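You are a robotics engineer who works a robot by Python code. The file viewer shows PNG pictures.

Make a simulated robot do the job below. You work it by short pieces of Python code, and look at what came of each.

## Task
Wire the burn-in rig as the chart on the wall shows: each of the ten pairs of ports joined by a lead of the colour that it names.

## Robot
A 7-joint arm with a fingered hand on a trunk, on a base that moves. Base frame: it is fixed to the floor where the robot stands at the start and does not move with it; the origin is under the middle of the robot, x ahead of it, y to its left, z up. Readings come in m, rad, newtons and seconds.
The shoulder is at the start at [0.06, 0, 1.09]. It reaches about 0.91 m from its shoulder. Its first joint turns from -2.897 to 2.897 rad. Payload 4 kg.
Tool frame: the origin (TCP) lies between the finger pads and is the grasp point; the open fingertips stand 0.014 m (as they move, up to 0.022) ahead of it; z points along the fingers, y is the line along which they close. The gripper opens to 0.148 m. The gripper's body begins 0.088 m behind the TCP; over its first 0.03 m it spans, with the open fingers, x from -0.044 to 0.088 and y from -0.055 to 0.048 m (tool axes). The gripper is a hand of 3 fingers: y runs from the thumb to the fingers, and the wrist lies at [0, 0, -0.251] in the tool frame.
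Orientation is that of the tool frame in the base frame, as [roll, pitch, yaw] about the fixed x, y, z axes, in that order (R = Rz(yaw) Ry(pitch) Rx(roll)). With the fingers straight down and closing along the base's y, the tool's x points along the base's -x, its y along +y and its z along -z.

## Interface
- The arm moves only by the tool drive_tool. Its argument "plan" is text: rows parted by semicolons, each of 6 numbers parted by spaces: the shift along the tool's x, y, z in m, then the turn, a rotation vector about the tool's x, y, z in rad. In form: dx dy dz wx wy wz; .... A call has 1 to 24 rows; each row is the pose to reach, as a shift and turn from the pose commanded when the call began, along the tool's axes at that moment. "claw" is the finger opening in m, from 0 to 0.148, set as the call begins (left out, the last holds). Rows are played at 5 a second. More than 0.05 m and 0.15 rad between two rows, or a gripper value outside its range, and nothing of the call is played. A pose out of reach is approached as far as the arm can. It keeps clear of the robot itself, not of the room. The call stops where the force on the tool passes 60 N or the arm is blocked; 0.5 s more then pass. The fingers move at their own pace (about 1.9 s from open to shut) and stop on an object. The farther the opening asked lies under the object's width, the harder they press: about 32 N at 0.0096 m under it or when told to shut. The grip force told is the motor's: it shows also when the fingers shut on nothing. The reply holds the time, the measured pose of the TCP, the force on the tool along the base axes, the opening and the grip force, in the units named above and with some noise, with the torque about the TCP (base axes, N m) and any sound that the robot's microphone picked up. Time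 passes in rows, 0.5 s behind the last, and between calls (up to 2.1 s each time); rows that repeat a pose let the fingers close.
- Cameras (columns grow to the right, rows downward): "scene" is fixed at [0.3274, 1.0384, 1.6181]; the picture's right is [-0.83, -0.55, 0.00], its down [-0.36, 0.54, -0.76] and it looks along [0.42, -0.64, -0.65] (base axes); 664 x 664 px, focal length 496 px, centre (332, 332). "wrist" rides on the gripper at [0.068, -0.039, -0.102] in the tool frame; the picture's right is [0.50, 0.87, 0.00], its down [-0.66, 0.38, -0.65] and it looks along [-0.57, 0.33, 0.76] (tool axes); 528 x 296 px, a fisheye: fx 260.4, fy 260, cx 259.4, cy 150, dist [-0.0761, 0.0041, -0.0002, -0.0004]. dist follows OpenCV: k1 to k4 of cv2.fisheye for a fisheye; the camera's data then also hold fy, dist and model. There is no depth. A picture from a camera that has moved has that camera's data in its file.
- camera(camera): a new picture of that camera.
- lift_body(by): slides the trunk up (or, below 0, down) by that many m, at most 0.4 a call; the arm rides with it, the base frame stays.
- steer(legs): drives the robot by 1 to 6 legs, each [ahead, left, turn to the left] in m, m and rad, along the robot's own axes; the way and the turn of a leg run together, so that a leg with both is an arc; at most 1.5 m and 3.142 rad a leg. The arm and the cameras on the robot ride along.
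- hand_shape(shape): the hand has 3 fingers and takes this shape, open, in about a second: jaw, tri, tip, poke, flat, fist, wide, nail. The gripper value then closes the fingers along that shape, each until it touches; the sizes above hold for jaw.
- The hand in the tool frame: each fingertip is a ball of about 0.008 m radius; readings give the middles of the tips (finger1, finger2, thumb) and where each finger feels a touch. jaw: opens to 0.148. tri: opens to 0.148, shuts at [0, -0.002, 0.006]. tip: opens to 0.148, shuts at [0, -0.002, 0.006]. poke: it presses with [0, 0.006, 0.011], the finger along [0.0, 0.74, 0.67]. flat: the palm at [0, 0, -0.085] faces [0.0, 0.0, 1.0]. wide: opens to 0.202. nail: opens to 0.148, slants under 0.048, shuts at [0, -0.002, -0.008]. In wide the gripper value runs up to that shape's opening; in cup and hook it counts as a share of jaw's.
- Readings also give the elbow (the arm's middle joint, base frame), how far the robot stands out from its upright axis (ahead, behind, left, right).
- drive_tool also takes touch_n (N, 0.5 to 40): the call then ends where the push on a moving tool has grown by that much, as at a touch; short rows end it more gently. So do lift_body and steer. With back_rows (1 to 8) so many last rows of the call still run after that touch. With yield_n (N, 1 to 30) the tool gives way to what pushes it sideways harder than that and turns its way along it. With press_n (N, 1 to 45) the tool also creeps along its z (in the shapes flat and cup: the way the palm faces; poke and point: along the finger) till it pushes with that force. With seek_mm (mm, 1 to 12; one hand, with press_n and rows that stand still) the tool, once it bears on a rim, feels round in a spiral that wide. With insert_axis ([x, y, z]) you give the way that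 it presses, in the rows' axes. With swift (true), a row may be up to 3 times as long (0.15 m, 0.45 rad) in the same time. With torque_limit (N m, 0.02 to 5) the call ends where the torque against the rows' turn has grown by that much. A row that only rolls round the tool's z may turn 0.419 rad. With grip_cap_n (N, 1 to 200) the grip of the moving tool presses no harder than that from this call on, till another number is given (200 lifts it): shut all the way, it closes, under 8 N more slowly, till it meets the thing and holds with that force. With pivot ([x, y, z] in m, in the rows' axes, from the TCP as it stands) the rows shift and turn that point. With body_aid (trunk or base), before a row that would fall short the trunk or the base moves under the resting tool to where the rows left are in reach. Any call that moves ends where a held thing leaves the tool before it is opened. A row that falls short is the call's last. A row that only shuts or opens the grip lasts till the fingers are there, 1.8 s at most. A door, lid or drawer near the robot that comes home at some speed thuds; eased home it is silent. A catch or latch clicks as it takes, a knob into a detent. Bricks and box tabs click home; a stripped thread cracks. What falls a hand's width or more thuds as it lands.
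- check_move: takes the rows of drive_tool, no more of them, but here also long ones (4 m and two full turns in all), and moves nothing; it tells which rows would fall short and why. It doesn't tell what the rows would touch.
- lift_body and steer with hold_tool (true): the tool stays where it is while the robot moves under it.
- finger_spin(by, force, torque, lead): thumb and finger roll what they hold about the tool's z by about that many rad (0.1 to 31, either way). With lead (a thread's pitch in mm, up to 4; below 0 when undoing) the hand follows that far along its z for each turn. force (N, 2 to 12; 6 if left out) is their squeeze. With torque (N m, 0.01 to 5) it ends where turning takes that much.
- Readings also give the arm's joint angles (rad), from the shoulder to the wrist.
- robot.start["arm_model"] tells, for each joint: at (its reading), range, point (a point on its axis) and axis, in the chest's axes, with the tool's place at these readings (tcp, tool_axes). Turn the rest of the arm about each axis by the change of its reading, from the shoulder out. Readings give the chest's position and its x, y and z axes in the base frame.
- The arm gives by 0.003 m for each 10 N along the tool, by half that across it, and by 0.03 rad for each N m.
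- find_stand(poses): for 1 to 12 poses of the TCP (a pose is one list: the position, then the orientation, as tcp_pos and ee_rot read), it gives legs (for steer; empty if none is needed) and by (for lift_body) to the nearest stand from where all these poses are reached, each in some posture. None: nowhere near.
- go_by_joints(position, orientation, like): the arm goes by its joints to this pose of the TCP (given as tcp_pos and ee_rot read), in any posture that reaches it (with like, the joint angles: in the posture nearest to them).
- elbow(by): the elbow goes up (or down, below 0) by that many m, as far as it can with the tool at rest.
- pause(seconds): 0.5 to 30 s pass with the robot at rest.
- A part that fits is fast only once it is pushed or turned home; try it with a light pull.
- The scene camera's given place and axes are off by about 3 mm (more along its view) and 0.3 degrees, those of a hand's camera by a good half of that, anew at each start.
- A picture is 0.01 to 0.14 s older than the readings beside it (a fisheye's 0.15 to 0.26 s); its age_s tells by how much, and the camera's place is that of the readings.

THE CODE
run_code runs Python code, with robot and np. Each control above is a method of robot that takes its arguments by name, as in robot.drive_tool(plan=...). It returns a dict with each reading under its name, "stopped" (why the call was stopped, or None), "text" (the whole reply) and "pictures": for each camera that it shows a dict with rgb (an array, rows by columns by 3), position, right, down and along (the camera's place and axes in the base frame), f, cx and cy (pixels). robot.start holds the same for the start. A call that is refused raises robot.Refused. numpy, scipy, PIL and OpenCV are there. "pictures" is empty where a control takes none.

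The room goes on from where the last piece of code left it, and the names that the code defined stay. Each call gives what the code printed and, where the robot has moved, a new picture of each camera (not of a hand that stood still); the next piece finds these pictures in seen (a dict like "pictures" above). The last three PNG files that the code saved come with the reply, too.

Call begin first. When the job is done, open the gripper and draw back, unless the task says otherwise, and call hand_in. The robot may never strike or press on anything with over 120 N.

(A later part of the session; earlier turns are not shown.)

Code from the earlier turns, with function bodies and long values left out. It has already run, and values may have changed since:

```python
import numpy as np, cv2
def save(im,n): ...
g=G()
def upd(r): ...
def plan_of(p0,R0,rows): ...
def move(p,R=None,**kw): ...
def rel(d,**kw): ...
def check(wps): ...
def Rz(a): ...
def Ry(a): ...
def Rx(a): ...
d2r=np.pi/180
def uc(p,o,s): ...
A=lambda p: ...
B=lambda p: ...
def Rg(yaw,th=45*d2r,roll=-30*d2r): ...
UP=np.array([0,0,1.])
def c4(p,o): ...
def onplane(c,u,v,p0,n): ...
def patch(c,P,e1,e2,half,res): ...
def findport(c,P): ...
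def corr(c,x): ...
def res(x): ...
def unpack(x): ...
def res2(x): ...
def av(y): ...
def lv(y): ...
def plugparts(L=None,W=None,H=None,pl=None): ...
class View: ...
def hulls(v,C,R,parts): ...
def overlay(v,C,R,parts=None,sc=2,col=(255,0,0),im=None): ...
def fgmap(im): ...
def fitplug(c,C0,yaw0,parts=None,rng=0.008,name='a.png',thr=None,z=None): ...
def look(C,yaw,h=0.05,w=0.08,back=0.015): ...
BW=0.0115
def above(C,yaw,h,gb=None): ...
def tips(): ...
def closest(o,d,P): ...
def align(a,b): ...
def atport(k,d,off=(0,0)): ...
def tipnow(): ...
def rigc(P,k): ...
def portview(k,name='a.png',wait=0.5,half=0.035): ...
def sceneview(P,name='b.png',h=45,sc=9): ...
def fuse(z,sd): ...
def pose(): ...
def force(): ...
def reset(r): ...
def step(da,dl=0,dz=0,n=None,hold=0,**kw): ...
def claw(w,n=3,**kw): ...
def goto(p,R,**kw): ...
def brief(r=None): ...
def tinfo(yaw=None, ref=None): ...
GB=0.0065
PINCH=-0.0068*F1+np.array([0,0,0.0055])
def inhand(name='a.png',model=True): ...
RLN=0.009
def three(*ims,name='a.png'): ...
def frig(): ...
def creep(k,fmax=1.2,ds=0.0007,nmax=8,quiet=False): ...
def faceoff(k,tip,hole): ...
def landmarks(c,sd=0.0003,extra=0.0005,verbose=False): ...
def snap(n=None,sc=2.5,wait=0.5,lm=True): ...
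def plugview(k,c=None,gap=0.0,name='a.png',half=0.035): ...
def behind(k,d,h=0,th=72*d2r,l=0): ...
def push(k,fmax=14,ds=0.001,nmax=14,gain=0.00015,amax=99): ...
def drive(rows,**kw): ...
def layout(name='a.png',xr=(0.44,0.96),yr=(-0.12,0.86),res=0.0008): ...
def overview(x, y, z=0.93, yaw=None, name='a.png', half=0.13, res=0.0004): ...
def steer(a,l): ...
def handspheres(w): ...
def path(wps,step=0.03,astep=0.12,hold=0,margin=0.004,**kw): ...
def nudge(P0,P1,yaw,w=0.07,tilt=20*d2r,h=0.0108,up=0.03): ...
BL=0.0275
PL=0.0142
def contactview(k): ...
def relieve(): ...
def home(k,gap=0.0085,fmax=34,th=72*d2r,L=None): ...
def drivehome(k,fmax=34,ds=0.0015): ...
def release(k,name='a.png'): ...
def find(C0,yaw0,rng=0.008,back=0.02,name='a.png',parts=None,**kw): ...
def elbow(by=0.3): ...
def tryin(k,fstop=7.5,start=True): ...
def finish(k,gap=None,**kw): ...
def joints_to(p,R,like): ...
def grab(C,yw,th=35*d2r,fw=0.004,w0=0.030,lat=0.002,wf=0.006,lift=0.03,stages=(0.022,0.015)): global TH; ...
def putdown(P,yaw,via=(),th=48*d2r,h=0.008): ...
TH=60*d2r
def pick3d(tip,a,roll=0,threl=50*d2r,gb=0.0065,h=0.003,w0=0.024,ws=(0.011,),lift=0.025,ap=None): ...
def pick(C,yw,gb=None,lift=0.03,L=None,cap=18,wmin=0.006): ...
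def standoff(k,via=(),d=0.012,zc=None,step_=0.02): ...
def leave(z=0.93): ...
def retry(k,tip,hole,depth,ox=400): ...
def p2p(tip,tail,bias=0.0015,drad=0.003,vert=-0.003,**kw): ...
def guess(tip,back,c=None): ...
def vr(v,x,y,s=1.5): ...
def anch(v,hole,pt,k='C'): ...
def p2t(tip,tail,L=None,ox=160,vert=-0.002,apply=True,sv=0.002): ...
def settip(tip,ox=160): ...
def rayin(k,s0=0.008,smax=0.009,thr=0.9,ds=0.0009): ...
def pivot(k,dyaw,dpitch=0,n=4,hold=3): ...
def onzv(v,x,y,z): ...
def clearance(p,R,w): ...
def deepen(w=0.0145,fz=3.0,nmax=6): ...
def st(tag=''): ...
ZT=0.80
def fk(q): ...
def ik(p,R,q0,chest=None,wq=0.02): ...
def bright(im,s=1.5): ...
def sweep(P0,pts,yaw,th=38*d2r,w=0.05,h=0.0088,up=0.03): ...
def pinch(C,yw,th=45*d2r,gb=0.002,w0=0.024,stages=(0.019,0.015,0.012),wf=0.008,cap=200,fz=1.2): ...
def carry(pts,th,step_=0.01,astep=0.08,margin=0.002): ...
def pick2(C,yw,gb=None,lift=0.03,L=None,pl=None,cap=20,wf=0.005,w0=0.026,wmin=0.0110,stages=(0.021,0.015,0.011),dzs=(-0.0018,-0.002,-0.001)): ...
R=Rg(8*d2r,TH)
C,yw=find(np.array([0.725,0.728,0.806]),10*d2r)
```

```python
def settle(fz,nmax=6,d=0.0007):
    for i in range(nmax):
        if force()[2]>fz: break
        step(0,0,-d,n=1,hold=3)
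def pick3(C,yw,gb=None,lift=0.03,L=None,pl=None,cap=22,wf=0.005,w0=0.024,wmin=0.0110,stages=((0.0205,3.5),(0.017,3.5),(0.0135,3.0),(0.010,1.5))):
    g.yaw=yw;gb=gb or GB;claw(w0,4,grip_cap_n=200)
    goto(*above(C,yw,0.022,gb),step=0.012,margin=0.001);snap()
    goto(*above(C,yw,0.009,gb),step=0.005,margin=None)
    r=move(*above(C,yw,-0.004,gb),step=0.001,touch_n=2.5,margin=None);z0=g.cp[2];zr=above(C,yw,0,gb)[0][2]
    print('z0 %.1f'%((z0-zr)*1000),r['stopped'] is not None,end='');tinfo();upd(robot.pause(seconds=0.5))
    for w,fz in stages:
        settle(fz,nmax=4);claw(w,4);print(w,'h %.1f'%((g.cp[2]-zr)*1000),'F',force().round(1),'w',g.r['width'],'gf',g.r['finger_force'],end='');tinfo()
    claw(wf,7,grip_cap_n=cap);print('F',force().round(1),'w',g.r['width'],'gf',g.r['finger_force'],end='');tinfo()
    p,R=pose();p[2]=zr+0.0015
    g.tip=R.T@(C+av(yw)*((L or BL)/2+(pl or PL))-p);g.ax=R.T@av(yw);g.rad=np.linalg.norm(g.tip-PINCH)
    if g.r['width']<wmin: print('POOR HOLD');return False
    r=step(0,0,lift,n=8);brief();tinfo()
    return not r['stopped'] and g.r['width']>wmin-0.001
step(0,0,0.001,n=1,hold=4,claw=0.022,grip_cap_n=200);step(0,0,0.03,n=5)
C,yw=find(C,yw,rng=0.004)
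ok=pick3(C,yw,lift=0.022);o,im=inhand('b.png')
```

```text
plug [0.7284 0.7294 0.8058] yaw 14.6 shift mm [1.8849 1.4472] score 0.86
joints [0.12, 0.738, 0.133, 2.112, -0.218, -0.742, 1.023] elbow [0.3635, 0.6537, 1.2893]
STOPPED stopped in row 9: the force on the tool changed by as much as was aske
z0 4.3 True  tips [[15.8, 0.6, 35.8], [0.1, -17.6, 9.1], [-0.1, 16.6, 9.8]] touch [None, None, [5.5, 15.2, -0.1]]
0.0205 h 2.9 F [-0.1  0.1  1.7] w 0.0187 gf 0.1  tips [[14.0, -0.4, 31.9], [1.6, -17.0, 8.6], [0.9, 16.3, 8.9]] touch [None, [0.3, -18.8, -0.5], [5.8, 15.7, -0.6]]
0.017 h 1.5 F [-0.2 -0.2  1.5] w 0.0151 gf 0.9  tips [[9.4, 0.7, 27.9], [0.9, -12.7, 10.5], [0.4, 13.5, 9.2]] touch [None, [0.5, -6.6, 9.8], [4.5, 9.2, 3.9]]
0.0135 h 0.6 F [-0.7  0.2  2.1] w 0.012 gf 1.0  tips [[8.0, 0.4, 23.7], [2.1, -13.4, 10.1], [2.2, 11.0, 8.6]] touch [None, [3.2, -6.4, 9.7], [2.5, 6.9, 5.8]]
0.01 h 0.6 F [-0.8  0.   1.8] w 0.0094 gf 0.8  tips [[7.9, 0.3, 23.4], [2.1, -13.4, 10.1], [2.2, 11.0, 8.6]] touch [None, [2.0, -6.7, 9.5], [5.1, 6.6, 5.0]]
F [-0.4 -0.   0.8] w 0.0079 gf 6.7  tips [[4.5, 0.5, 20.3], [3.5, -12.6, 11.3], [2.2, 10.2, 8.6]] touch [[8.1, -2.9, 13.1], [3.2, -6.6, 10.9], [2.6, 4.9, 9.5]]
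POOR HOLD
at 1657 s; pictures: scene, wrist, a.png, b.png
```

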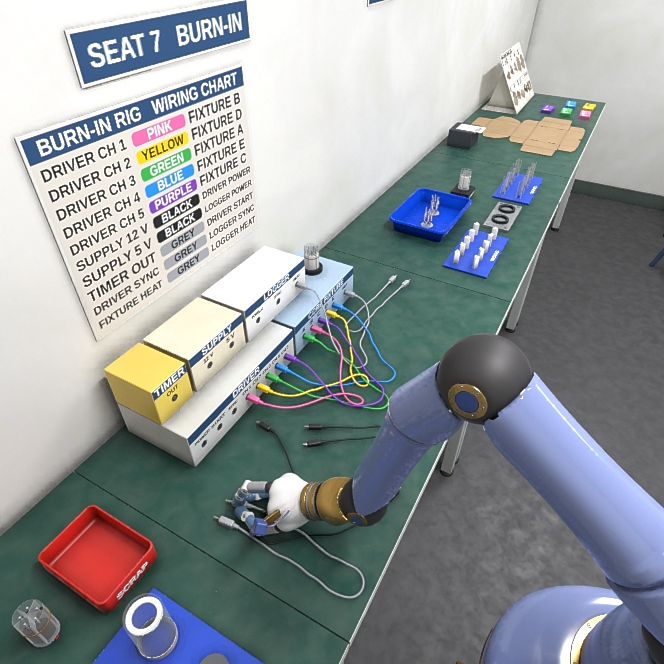

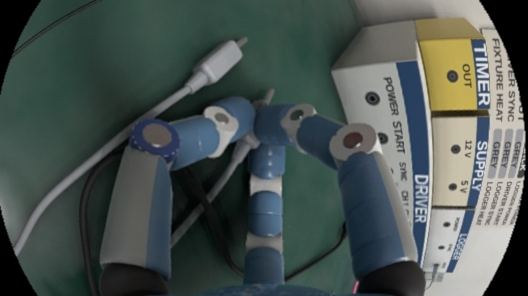

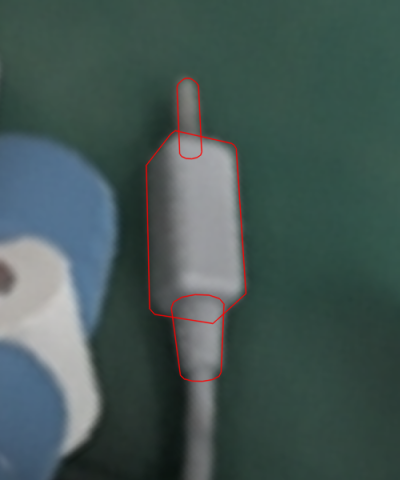

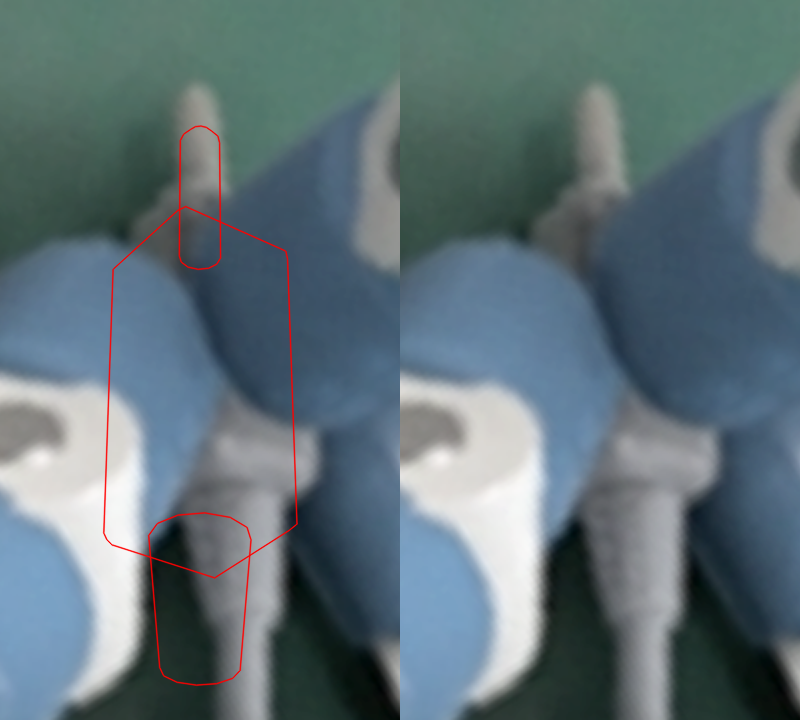

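```python
def hold(n=4):
    T=[];W=[];G=[]
    for i in range(n):
        upd(robot.pause(seconds=0.5));t=g.r.get('touch') or [None]*3;T.append([q if q is not None else [np.nan]*3 for q in t]);W.append(g.r['width']);G.append(g.r['finger_force'])
    p,R=pose();M=np.array([av(g.yaw),lv(g.yaw),UP]);T=np.mean(T,0)@R.T@M.T*1000
    print('hold w %.4f gf %.1f'%(np.mean(W),np.mean(G)),T.round(1).tolist());return T
claw(0.0,5,grip_cap_n=18);hold(2)
step(0,0,0.016,n=8);hold();tinfo();o,im=inhand()
```

```text
hold w 0.0066 gf 12.6 [[9.1, -3.7, -4.4], [2.8, -6.9, -6.0], [2.5, 5.1, -7.6]]
hold w 0.0065 gf 12.7 [[6.5, -2.8, -4.9], [3.3, -6.6, -6.5], [2.6, 5.3, -7.4]]
  tips [[3.3, 0.1, 35.1], [3.5, -12.6, 26.5], [2.2, 10.1, 23.2]] touch [[6.4, -2.7, 28.0], [3.3, -6.1, 26.3], [2.8, 5.4, 24.4]]
at 1663 s; pictures: scene, wrist, a.png
```

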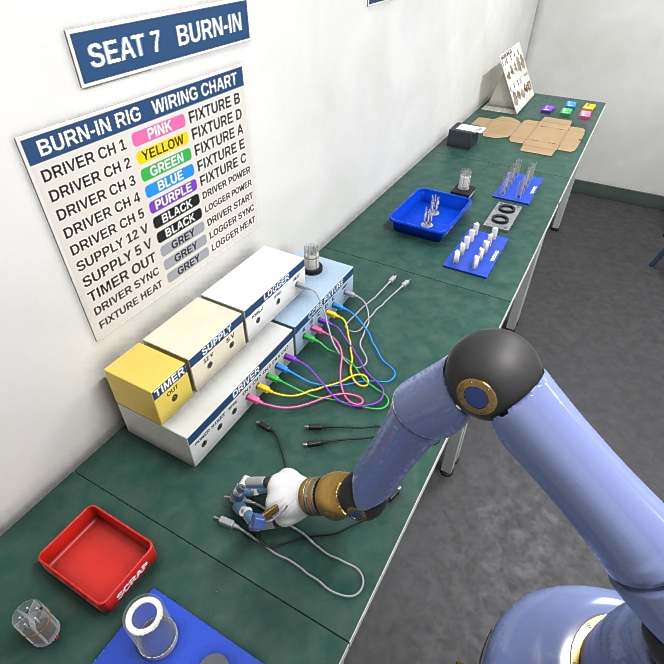

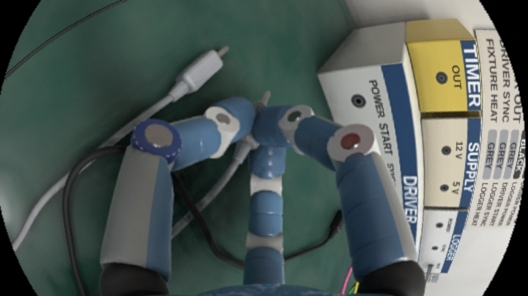

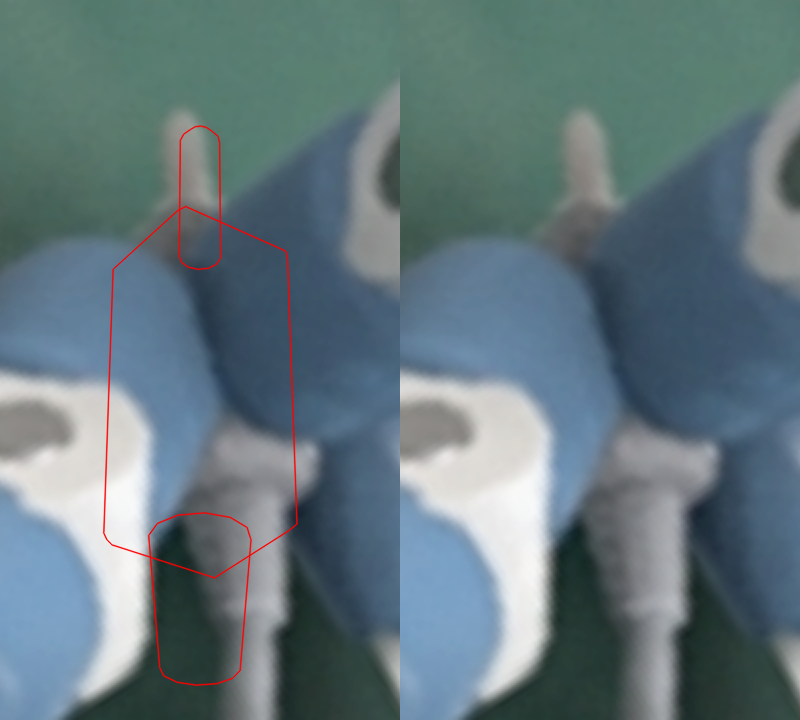

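```python
def setdown(d):
    p,R=pose();move(p-(d-0.005)*UP,R,step=0.004,margin=None);move(p-(d+0.002)*UP,R,step=0.001,touch_n=1.5,margin=None)
    step(0,0,0.0008,n=1,hold=4,claw=0.022,grip_cap_n=200);step(0,0,0.03,n=5)
setdown(0.016)
C,yw=find(C,yw,rng=0.004)
ok=pick3(C-0.0013*lv(yw),yw,lift=0.016,wf=0.0,cap=18,wmin=0.004,stages=((0.0205,3.5),(0.017,4.0),(0.0135,3.0)));hold();o,im=inhand('b.png')
```

```text
STOPPED stopped in row 7: the force on the tool changed by as much as was aske
plug [0.7305 0.7294 0.8058] yaw 11.4 shift mm [ 2.1567 -0.026 ] score 0.86
joints [0.178, 0.742, 0.173, 2.101, -0.307, -0.723, 1.028] elbow [0.3636, 0.6379, 1.2867]
STOPPED stopped in row 9: the force on the tool changed by as much as was aske
z0 3.3 True  tips [[15.0, -0.2, 34.2], [0.9, -17.3, 8.3], [0.1, 16.6, 9.4]] touch [None, [-16.5, -31.1, -0.9], [5.4, 15.5, -0.3]]
0.0205 h 2.6 F [-0.1  0.2  0.9] w 0.0164 gf 0.8  tips [[11.2, -0.2, 28.5], [0.0, -13.3, 10.2], [1.0, 13.9, 9.7]] touch [None, [0.3, -5.7, 10.3], [1.3, 5.8, 9.4]]
0.017 h 0.6 F [0.1 1.  3.2] w 0.0176 gf 0.0  tips [[12.9, -0.1, 28.8], [0.0, -13.2, 8.2], [0.3, 14.2, 7.9]] touch [None, [-14.6, -28.6, -0.1], [5.0, 11.0, -0.2]]
0.0135 h 0.6 F [-0.3  0.2  1.5] w 0.0126 gf 0.9  tips [[8.6, 0.4, 23.9], [2.7, -12.8, 9.9], [1.2, 12.6, 8.5]] touch [None, [2.7, -7.1, 9.5], [3.6, 6.3, 6.3]]
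F [-0.1  0.1  0.8] w 0.0093 gf 12.5  tips [[3.6, -0.1, 19.0], [2.7, -11.8, 12.3], [1.4, 10.5, 9.8]] touch [[7.9, -3.8, 13.7], [2.0, -7.2, 11.1], [1.7, 5.1, 10.0]]
t 1691.2 p [0.7216, 0.7273, 0.8337] cp [0.7228 0.7269 0.8334] F [-1.1  0.3 -0.1] w 0.0096 gf 12.1 stop 
  tips [[3.6, -0.1, 35.1], [2.6, -11.8, 28.4], [1.9, 10.4, 25.4]] touch [[6.6, -3.5, 29.1], [2.5, -6.7, 27.5], [1.9, 5.0, 26.0]]
hold w 0.0096 gf 12.5 [[6.9, -3.5, -4.5], [2.0, -6.9, -6.3], [1.7, 5.2, -7.1]]
at 1694 s; pictures: scene, wrist, a.png, b.png
```

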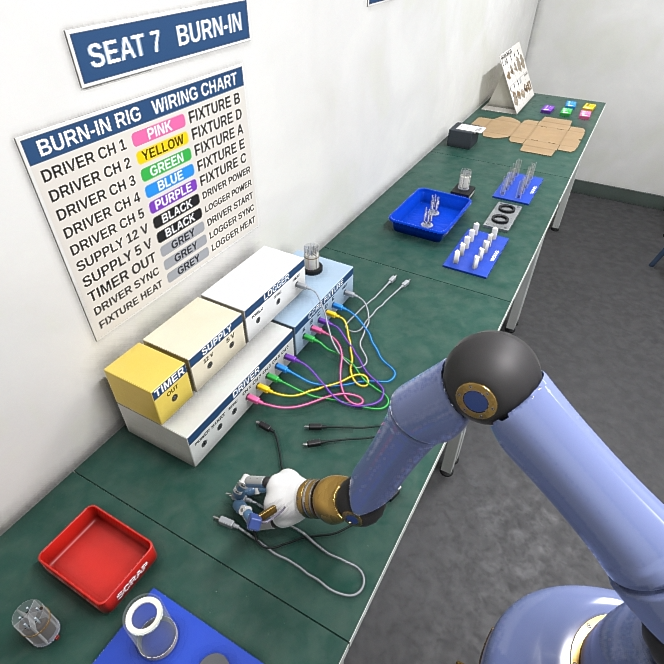

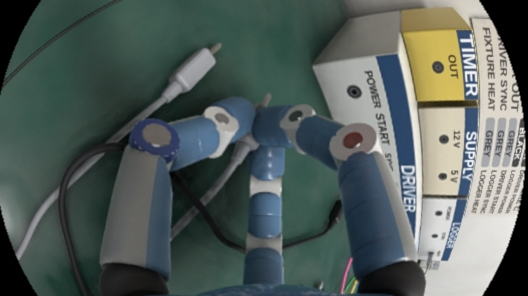

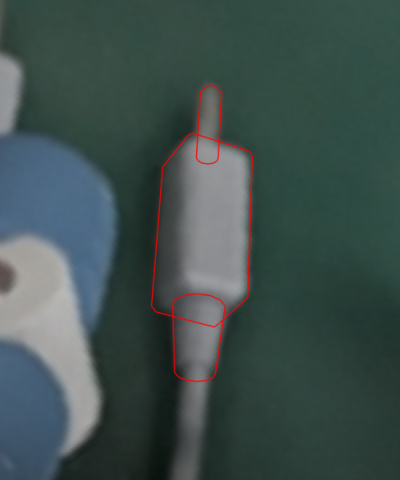

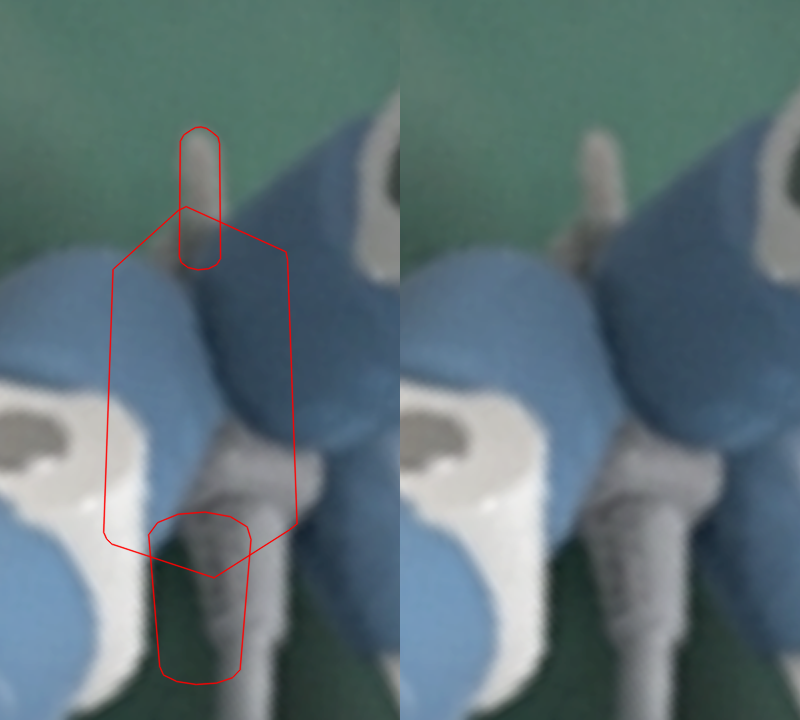

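```python
g.rad=0.0345
carry([(0.76,0.70,0.032,8),(0.80,0.65,0.036,4)],TH,step_=0.007)
standoff('START',step_=0.008);hold(2)
```

```text
t 1697.4 p [0.7993, 0.649, 0.8459] cp [0.7988 0.6497 0.845 ] F [-0.5  0.5 -0.6] w 0.0095 gf 12.4 stop 
  tips [[3.4, -0.2, 47.2], [2.7, -11.8, 40.0], [1.8, 10.4, 37.1]] touch [[7.2, -2.2, 39.8], [2.4, -6.4, 39.1], [2.2, 5.2, 38.2]]
[0.204, 0.92, 0.138, 1.738, -0.201, -0.548, 1.028]
t 1701.0 p [0.8158, 0.6318, 0.847] cp [0.8148 0.6324 0.845 ] F [-0.16 -0.05 -0.23] w 0.0082 gf 12.3 stop 
  tips [[3.4, -0.2, 47.2], [2.7, -11.8, 40.0], [1.9, 10.5, 37.1]] touch [[6.9, -1.9, 40.5], [2.1, -7.0, 39.1], [1.6, 5.0, 37.9]]
tip [-11.8353   0.1861  -1.2922] joints [0.255, 0.956, 0.166, 1.662, -0.26, -0.51, 1.049] elbow [0.3995, 0.6109, 1.229]
hold w 0.0082 gf 12.4 [[6.8, -3.2, -4.6], [2.6, -6.5, -6.0], [1.4, 5.2, -6.2]]
at 1702 s; pictures: scene, wrist, a.png
```

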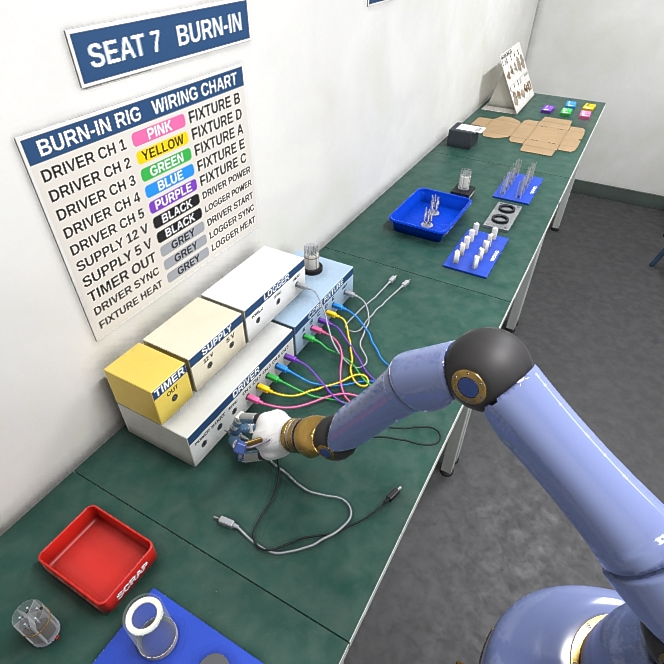

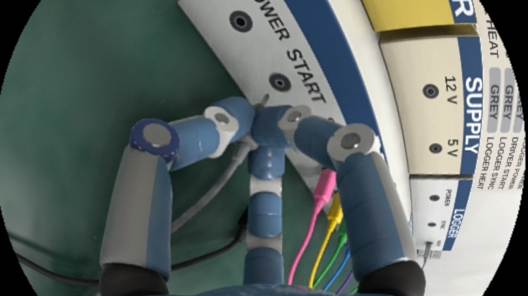

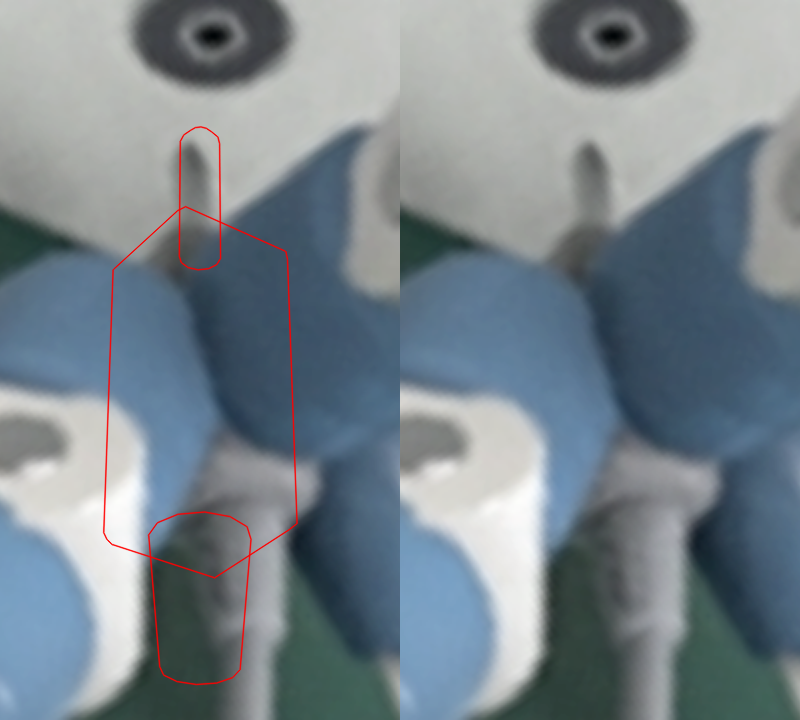

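```python
p2p((190,142),(248,630),vert=-0.002)
st_,depth=tryin('START',fstop=5.0);print(st_,depth);contactview('START');tinfo();brief()
```

```text
res [ 0.99 -1.62 -0.09 -1.92] tip moved [ 0.6 -0.5 -2.3] pitch -6.3 yaw 1.8
-2.5 [-0.1 -0.4 -0.3]; -1.5 [-0.2  0.2 -0.4]; -0.5 [-0.1  0.2 -0.2]; 0.5 [ 0.1  0.  -0.2]; 1.6 [ 0.2 -0.  -0.1]; 2.4 [-0.5  0.3 -0.8]; 3.0 [-1.5  0.8 -0.4]; 3.7 [-2.1 -0.1 -0.2]; 4.5 [-2.8  0.   1.2]; 5.1 [-3.7 -0.5  0.7]; 6.5 [-2.8 -0.4  0.8]; 7.2 [-3.5 -0.3  0.9]; 8.2 [-3.6 -0.3  1.2]; 8.5 [-5.3 -0.2  0.9]; 
tip [10.479   0.036   1.4406]
in 8.521780959103701
tip in port frame (a,l,z) mm [10.479   0.036   1.4406] F [-5.25 -0.92  0.71]
  tips [[1.8, 0.7, 48.4], [2.8, -11.4, 41.3], [2.5, 10.4, 38.8]] touch [[7.2, -2.7, 41.4], [2.3, -6.1, 40.7], [2.6, 5.1, 40.0]]
t 1720.0 p [0.8335, 0.6351, 0.8481] cp [0.8339 0.636  0.8468] F [-5.25 -0.92  0.71] w 0.0093 gf 18.1 stop
at 1720 s; pictures: scene, wrist, a.png
```

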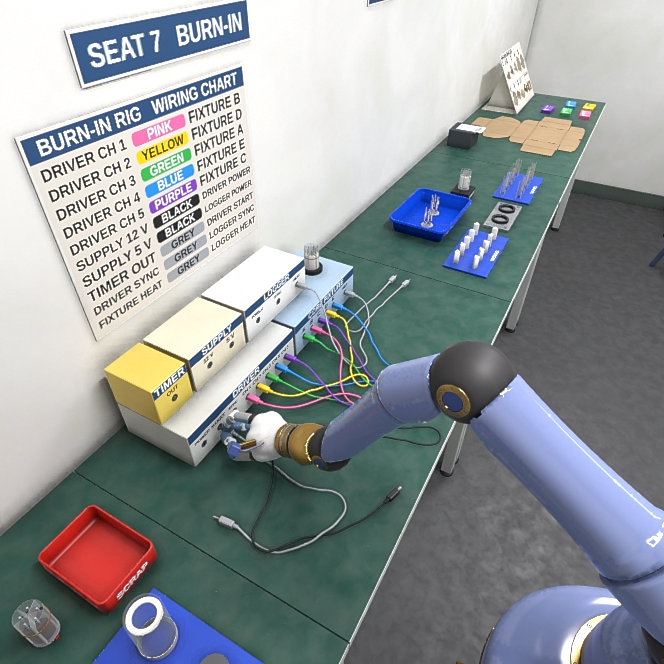

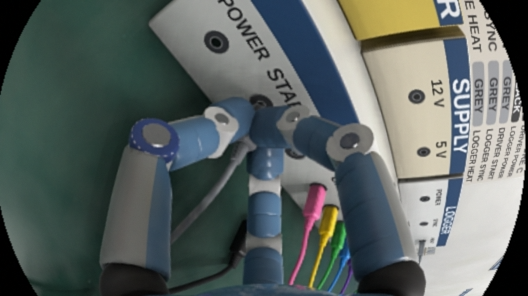

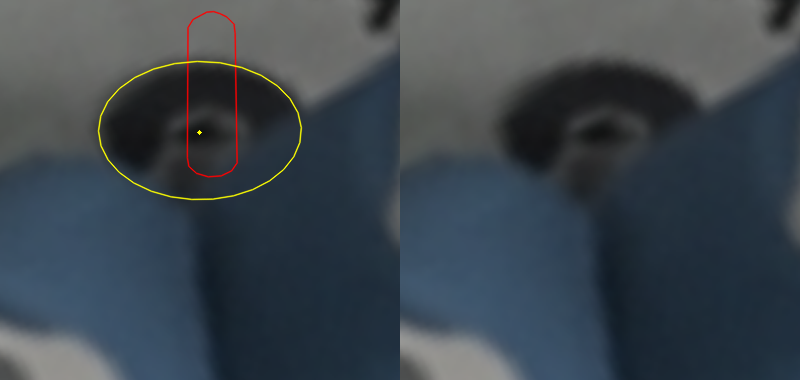

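```python
if home('START',gap=0.007):
    release('START');leave()
    c=overview(0.72,0.64,z=0.95,half=0.19,res=0.0004,name='b.png')
```

```text
F [-0.  -0.1  0.2] w 0.0074  tips [[8.0, -1.3, 44.6], [3.3, -6.0, 29.9], [4.5, 9.3, 29.4]] touch [[10.2, -0.6, 38.5], [5.6, -2.2, 31.4], [4.1, 5.2, 31.0]]
-0.1 [-4. -1.  2.] ; 0.8 [-6. -2.  2.] ; 1.2 [-9. -2.  3.] ; 2.5 [-10.  -2.   3.] ; 3.6 [-11.  -2.   2.] ; 5.5 [-10.  -1.   3.] ; 7.0 [-10.  -2.   2.] snap; 7.4 [-13.  -2.   3.] ; 8.2 [-15.  -2.   3.] ; 8.6 [-18.  -1.   3.] ; 8.2 [-23.  -1.   3.] ; 
SNAP None
j [0.309, 0.644, 0.176, 2.009, -0.286, -0.597, 1.082]
at 1750 s; pictures: scene, wrist, a.png, b.png
```

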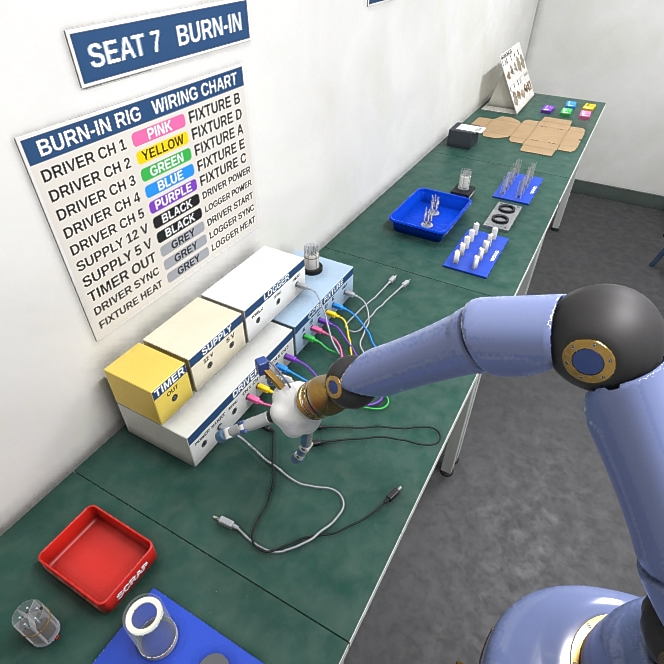

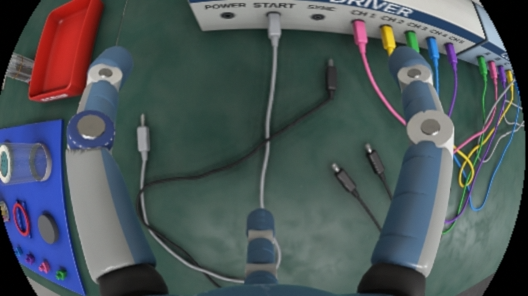

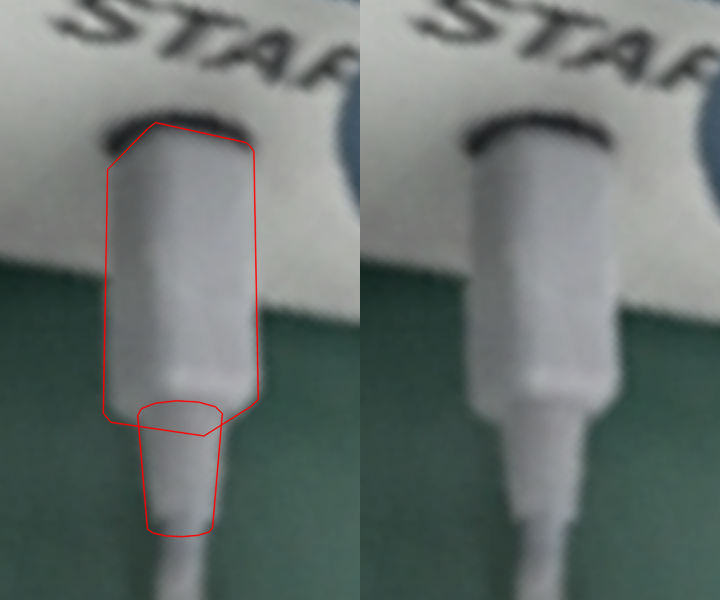

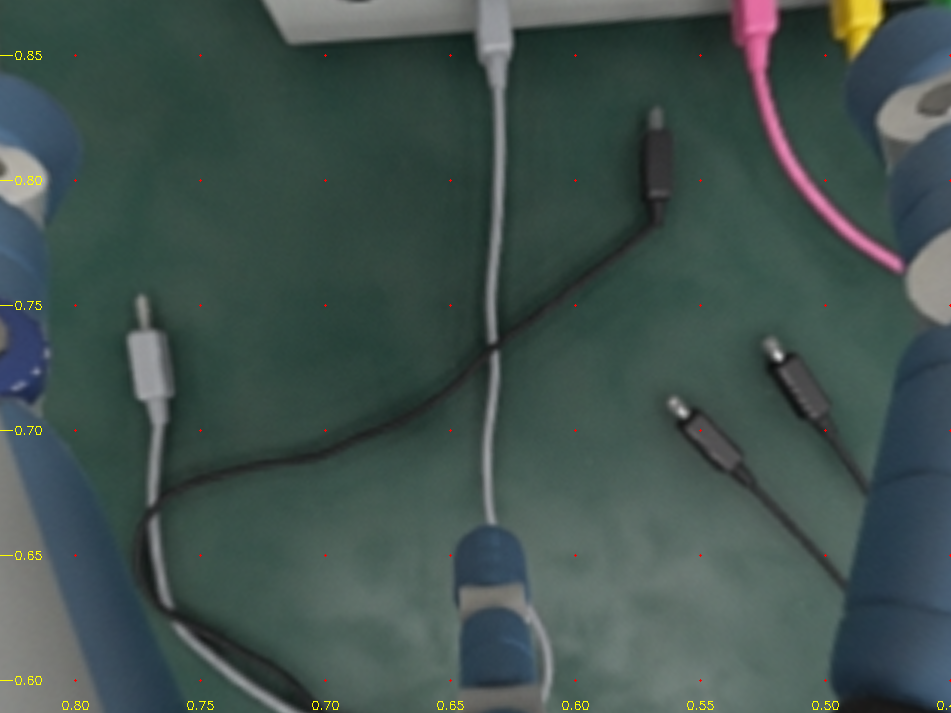

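```python
PR=0.0018
def plugparts(L=None,W=None,H=None,pl=None):
    L=L or BL;W=W or BW;H=H or W;pl=pl or PL;ch=0.0008
    body=[]
    for sx in(-1,1):
        for sy in(-1,1):
            for sz in(-1,1):
                for k in range(3):
                    v=np.array([L/2-ch,W/2-ch,H/2-ch]);v[k]+=ch;body.append(v*[sx,sy,sz])
    t=np.linspace(0,2*np.pi,12,endpoint=False)
    ring=lambda x,r:np.c_[np.full(12,x),r*np.cos(t),r*np.sin(t)]
    return [np.array(body),np.r_[ring(-L/2,.004),ring(-L/2-RLN,.003)],np.r_[ring(L/2,PR),ring(L/2+pl-PR*.6,PR),ring(L/2+pl,PR*.5)]]
def kind(k):
    global PL,PR
    PL,PR=(0.0105,0.00275) if k=='black' else (0.0142,0.0018)
kind('black');print(RLN,BW)
c0=g.c
p,R=pose();move(p,R,claw=0.07)
R=Rg(2*d2r,TH);joints_to(np.array([0.74,0.58,0.93]),R,[0.2,0.7,0,2.0,0,-0.7,1.1])
C,yw=find(np.array([0.807,0.567,0.806]),2*d2r,name=None)
save(np.hstack([overlay(g.v,C,Rz(yw),im=bright(g.v.im,2))[60:660,160:560],bright(g.v.im,2)[60:660,160:560]]),'a.png')
```

```text
0.009 0.0115
joints [0.539, 0.654, 0.349, 1.976, -0.3, -0.469, 0.983] elbow [0.3186, 0.5668, 1.3106] None
plug [0.8051 0.5672 0.8058] yaw -2.8 shift mm [-1.9255  0.1935] score 0.58
joints [0.518, 0.895, 0.335, 1.752, -0.333, -0.475, 0.958] elbow [0.3648, 0.552, 1.2464]
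at 1755 s; pictures: scene, wrist, a.png
```

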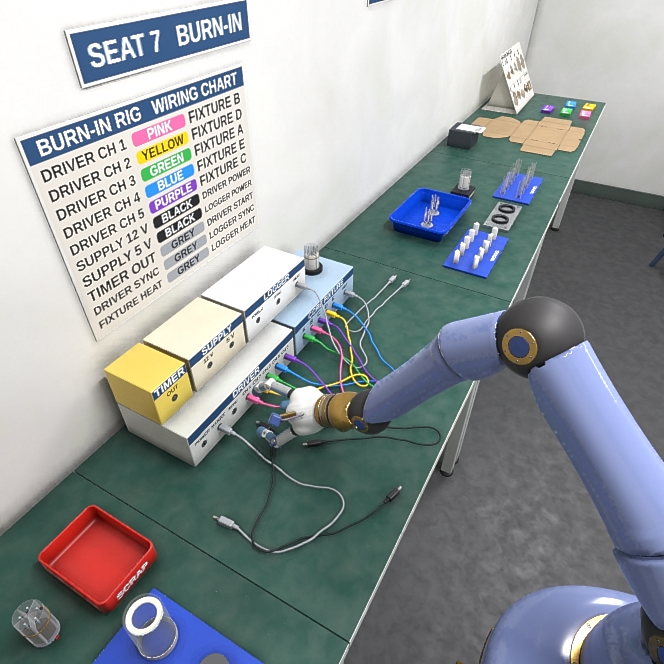

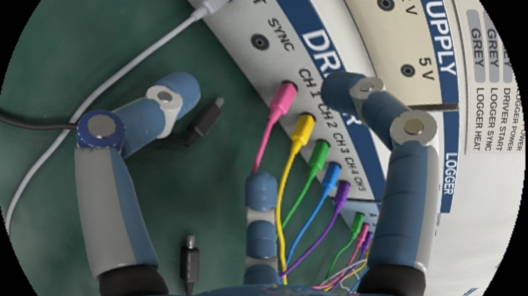

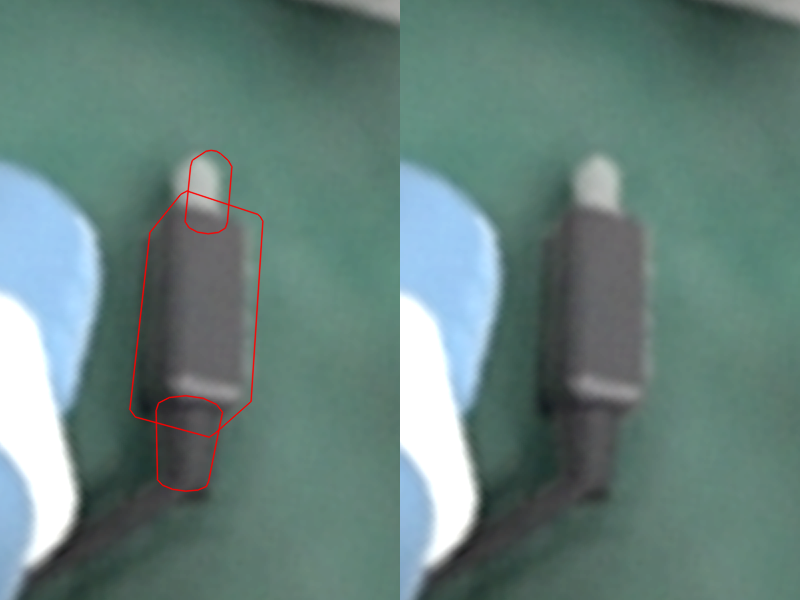

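```python
def vz(x,y,z,v=None,ox=160,oy=60):
    v=v or g.v;o,d=v.ray((x+ox+.5)/2-.5,(y+oy+.5)/2-.5);return o+d*(z-o[2])/d[2]
for H in (0.0115,0.010):
    FL,FR,RL,RR=[vz(*q,ZT+H) for q in [(170,208),(245,215),(165,376),(246,386)]]
    BLo=vz(140,405,ZT);T=vz(198,153,ZT+H/2);Ta=vz(186,492,ZT+H/2);cen=(FL+FR+RL+RR)/4;a_=T-Ta;y_=np.arctan2(a_[1],a_[0])
    print('H',H,'W',np.linalg.norm(FL-FR).round(4),np.linalg.norm(RL-RR).round(4),'L',np.linalg.norm(FL-RL).round(4),'cen',cen,'yaw',y_/d2r,'tip',(T-cen)@av(y_),(T-cen)@lv(y_),'tail',(Ta-cen)@av(y_),(Ta-cen)@lv(y_),'bottom corner',(BLo-cen)@av(y_),(BLo-cen)@lv(y_))
```

```text
H 0.0115 W 0.0105 0.0104 L 0.0231 cen [0.8044 0.5685 0.8115] yaw 0.2141105345647215 tip 0.02472117124717484 -0.0006456195916436627 tail -0.02350677014459602 -0.0006456195916436627 bottom corner -0.010748766471372337 0.003410954366965604
H 0.01 W 0.0106 0.0106 L 0.0234 cen [0.8054 0.5679 0.81  ] yaw 0.2141105345646738 tip 0.02434856246008092 -0.000302146632821913 tail -0.024126570212483725 -0.000302146632821913 bottom corner -0.01170964179469074 0.004078295124230013
at 1755 s; pictures: none, as the robot has not moved
```

```python
def kind(k):
    global PL,PR,BL,BW,RLN
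    PL,PR,BL,BW,RLN=(0.011,0.00275,0.026,0.0105,0.011) if k=='black' else (0.0142,0.0018,0.0275,0.0115,0.009)
kind('black')
C=np.array([0.8054,0.5678,0.805]);yw=0.5*d2r
ok=pick3(C-0.0008*lv(yw),yw,gb=0.0055,lift=0.016,wf=0.0,cap=18,wmin=0.004,w0=0.023,stages=((0.0195,3.5),(0.016,4.0),(0.0125,4.0)));hold();o,im=inhand()
```

```text
STOPPED stopped in row 9: the force on the tool changed by as much as was aske
z0 2.9 True  tips [[15.9, 0.7, 33.1], [0.6, -16.8, 8.5], [0.5, 15.9, 8.0]] touch [None, [1.2, -19.5, -0.4], [5.5, 14.9, -0.3]]
0.0195 h 1.5 F [ 0.  -0.1  1. ] w 0.0161 gf 0.8  tips [[11.5, -0.1, 27.3], [0.7, -13.5, 9.3], [0.7, 12.9, 9.1]] touch [None, None, [0.8, 6.5, 8.6]]
0.016 h -0.0 F [0.3 0.1 5.1] w 0.0152 gf 0.3  tips [[13.3, 0.3, 27.8], [2.3, -14.4, 7.3], [1.6, 12.9, 7.5]] touch [None, [-14.5, -28.3, -1.5], [6.6, 10.3, -0.6]]
0.0125 h -0.0 F [-0.3  0.5  3.6] w 0.0128 gf 2.9  tips [[8.6, 0.4, 23.1], [2.9, -13.8, 9.3], [0.8, 11.3, 7.9]] touch [None, [2.0, -7.4, 9.0], [4.7, 6.4, 4.7]]
F [-0.   0.5  2.6] w 0.0108 gf 18.0  tips [[2.3, 1.0, 18.8], [2.4, -12.6, 11.3], [2.1, 9.3, 9.7]] touch [[7.8, -4.5, 12.2], [3.5, -8.4, 10.1], [1.8, 5.1, 10.4]]
t 1775.3 p [0.7998, 0.5671, 0.8313] cp [0.7988 0.5668 0.8321] F [-0.1 -0.4  0.5] w 0.0099 gf 12.3 stop 
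  tips [[2.3, 0.4, 34.0], [2.9, -12.4, 26.1], [2.1, 9.3, 25.3]] touch [[6.7, -3.8, 27.3], [2.2, -7.1, 25.9], [1.2, 5.7, 25.2]]
hold w 0.0099 gf 12.5 [[6.7, -3.3, -4.1], [2.6, -6.9, -6.1], [1.7, 5.3, -7.4]]
at 1778 s; pictures: scene, wrist, a.png
```

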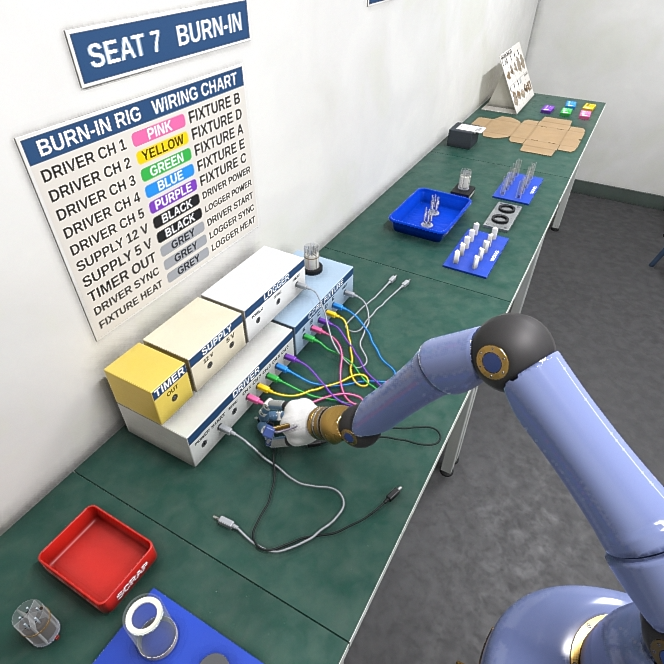

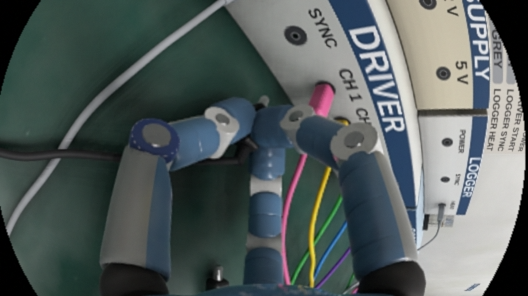

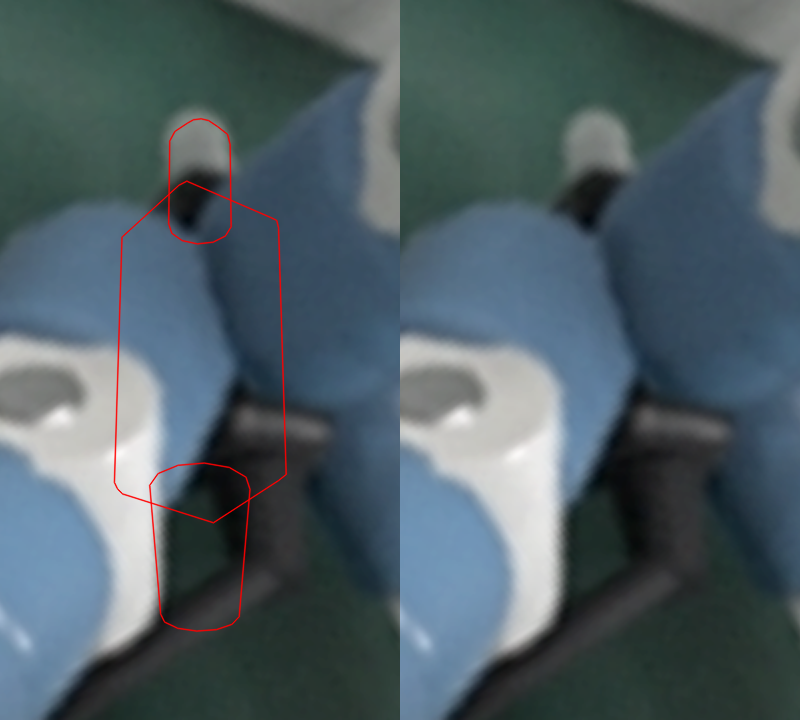

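```python
carry([(0.785,0.575,0.05,2),(0.775,0.63,0.055,4),(0.785,0.678,0.05,4)],TH,step_=0.008)
standoff('POWER',step_=0.008);hold(2)
```

```text
t 1782.3 p [0.7836, 0.6775, 0.8601] cp [0.7836 0.6778 0.859 ] F [ 1.  -0.5  1.1] w 0.0099 gf 12.5 stop 
  tips [[2.3, 0.3, 61.0], [2.8, -12.4, 53.0], [2.3, 9.3, 52.2]] touch [[5.4, -2.3, 55.2], [1.7, -7.8, 53.0], [1.7, 4.7, 51.7]]
[0.246, 0.873, 0.265, 1.824, -0.017, -0.576, 0.824]
t 1785.1 p [0.817, 0.6787, 0.8473] cp [0.8166 0.6786 0.8464] F [ 0.19 -0.09  0.16] w 0.01 gf 13.1 stop 
  tips [[2.3, 0.4, 48.3], [2.3, -12.2, 41.2], [1.2, 10.4, 39.0]] touch [[6.1, -2.5, 41.7], [1.6, -6.5, 40.6], [1.8, 5.4, 38.8]]
tip [-11.6594  -0.4223  -0.6878] joints [0.234, 0.958, 0.265, 1.67, -0.037, -0.497, 0.817] elbow [0.4, 0.619, 1.2287]
hold w 0.0100 gf 12.7 [[5.3, -3.1, -4.2], [2.5, -7.3, -5.4], [1.5, 5.1, -7.1]]
at 1786 s; pictures: scene, wrist, a.png
```

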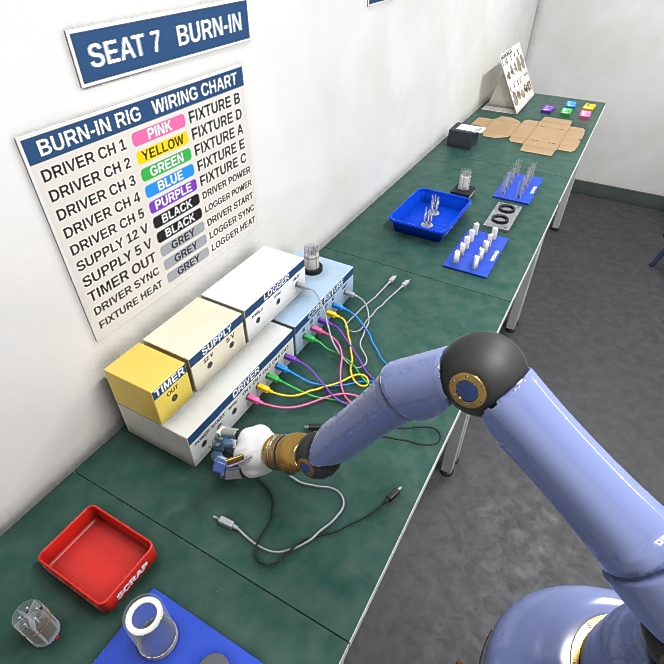

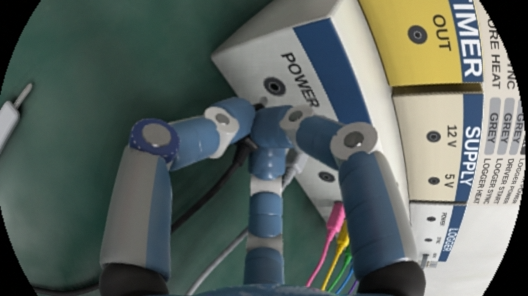

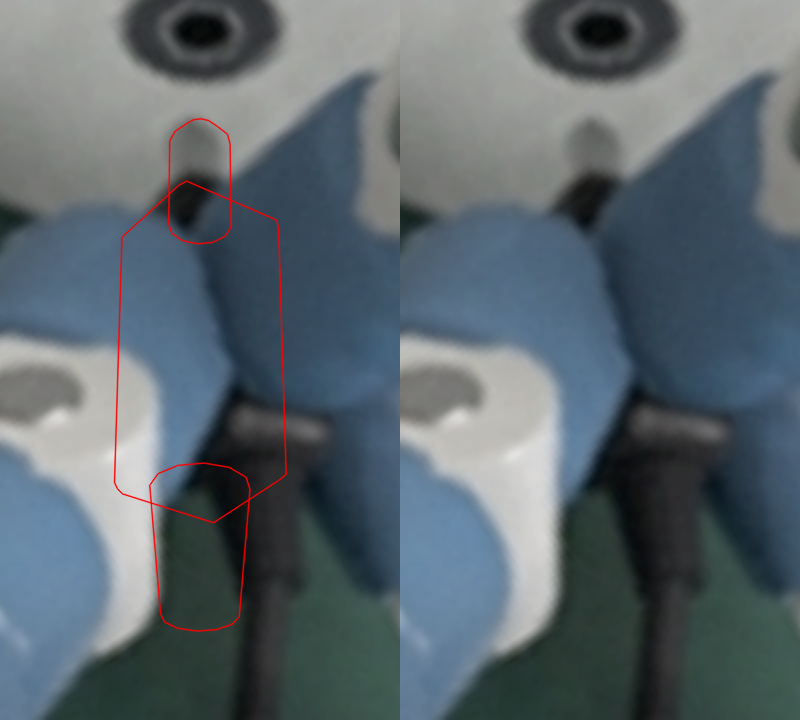

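```python
def tryin(k,fstop=7.5,start=True,dmax=None):
    dmax=dmax or (9 if PL>0.013 else 7)
    if start: goto(*atport(k,0.011),step=0.004,astep=0.06);snap();goto(*atport(k,0.003),step=0.003)
    for i in range(22):
        f=frig();e=f[1:]-np.array([0,-0.13*min(f[0],0)]);lat=np.clip(e*0.0003,-0.0005,0.0005)*(np.abs(e)>0.6)
        r=step(0.001,lat[0],lat[1],n=1,hold=3);f=frig();a=rigc(tipnow(),k)[0]
        depth=a+f[0]*0.37
        print('%.1f'%depth,f.round(1),r.get('heard') or '',end='; ')
        if r['stopped']: print(r['stopped']);return 'stop',depth
        if -f[0]>3 and depth<1.0: print();return 'face',depth
        if -f[0]>fstop or depth>dmax: print();print('tip',rigc(tipnow(),k));return ('in' if depth>4.8 else 'stuck'),depth
    return 'stop',depth
p2p((193,122),(270,580),vert=-0.002,drad=0.002)
st_,depth=tryin('POWER',fstop=5.0);print(st_,depth);contactview('POWER');tinfo();brief()
```

```text
res [ 0.4  -1.09  0.59 -0.85] tip moved [ 1.   0.1 -1. ] pitch -8.1 yaw 3.1
-1.9 [-0.1 -0.2  0.1] ; -0.9 [ 0.3 -0.1 -0.2] ; -0.2 [-0.5 -0.1 -0.2] ; 0.8 [-0.6 -0.3  0.3] ; 1.6 [-1.  -0.5  1. ] ; 2.2 [-1.7 -0.6  1.2] ; 2.7 [-3.1  0.1  0.9] ; 3.6 [-3.3 -0.4  1.4] ; 4.1 [-4.8 -0.5  1.6] ; 5.0 [-5.  -0.4  0.9] ; 5.8 [-5.5  0.1  1.8] ; 
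tip [ 7.8297 -0.0536  0.9508]
in 5.800254086345115
tip in port frame (a,l,z) mm [ 7.8297 -0.0536  0.9508] F [-5.7  -0.22  1.64]
  tips [[2.1, 0.6, 47.0], [4.0, -12.8, 40.0], [3.2, 9.6, 38.0]] touch [[5.9, -3.8, 41.0], [2.7, -8.1, 39.5], [3.2, 3.6, 40.1]]
t 1801.0 p [0.8303, 0.6818, 0.8463] cp [0.8322 0.6825 0.8454] F [-5.7  -0.22  1.64] w 0.0102 gf 17.7 stop
at 1801 s; pictures: scene, wrist, a.png
```

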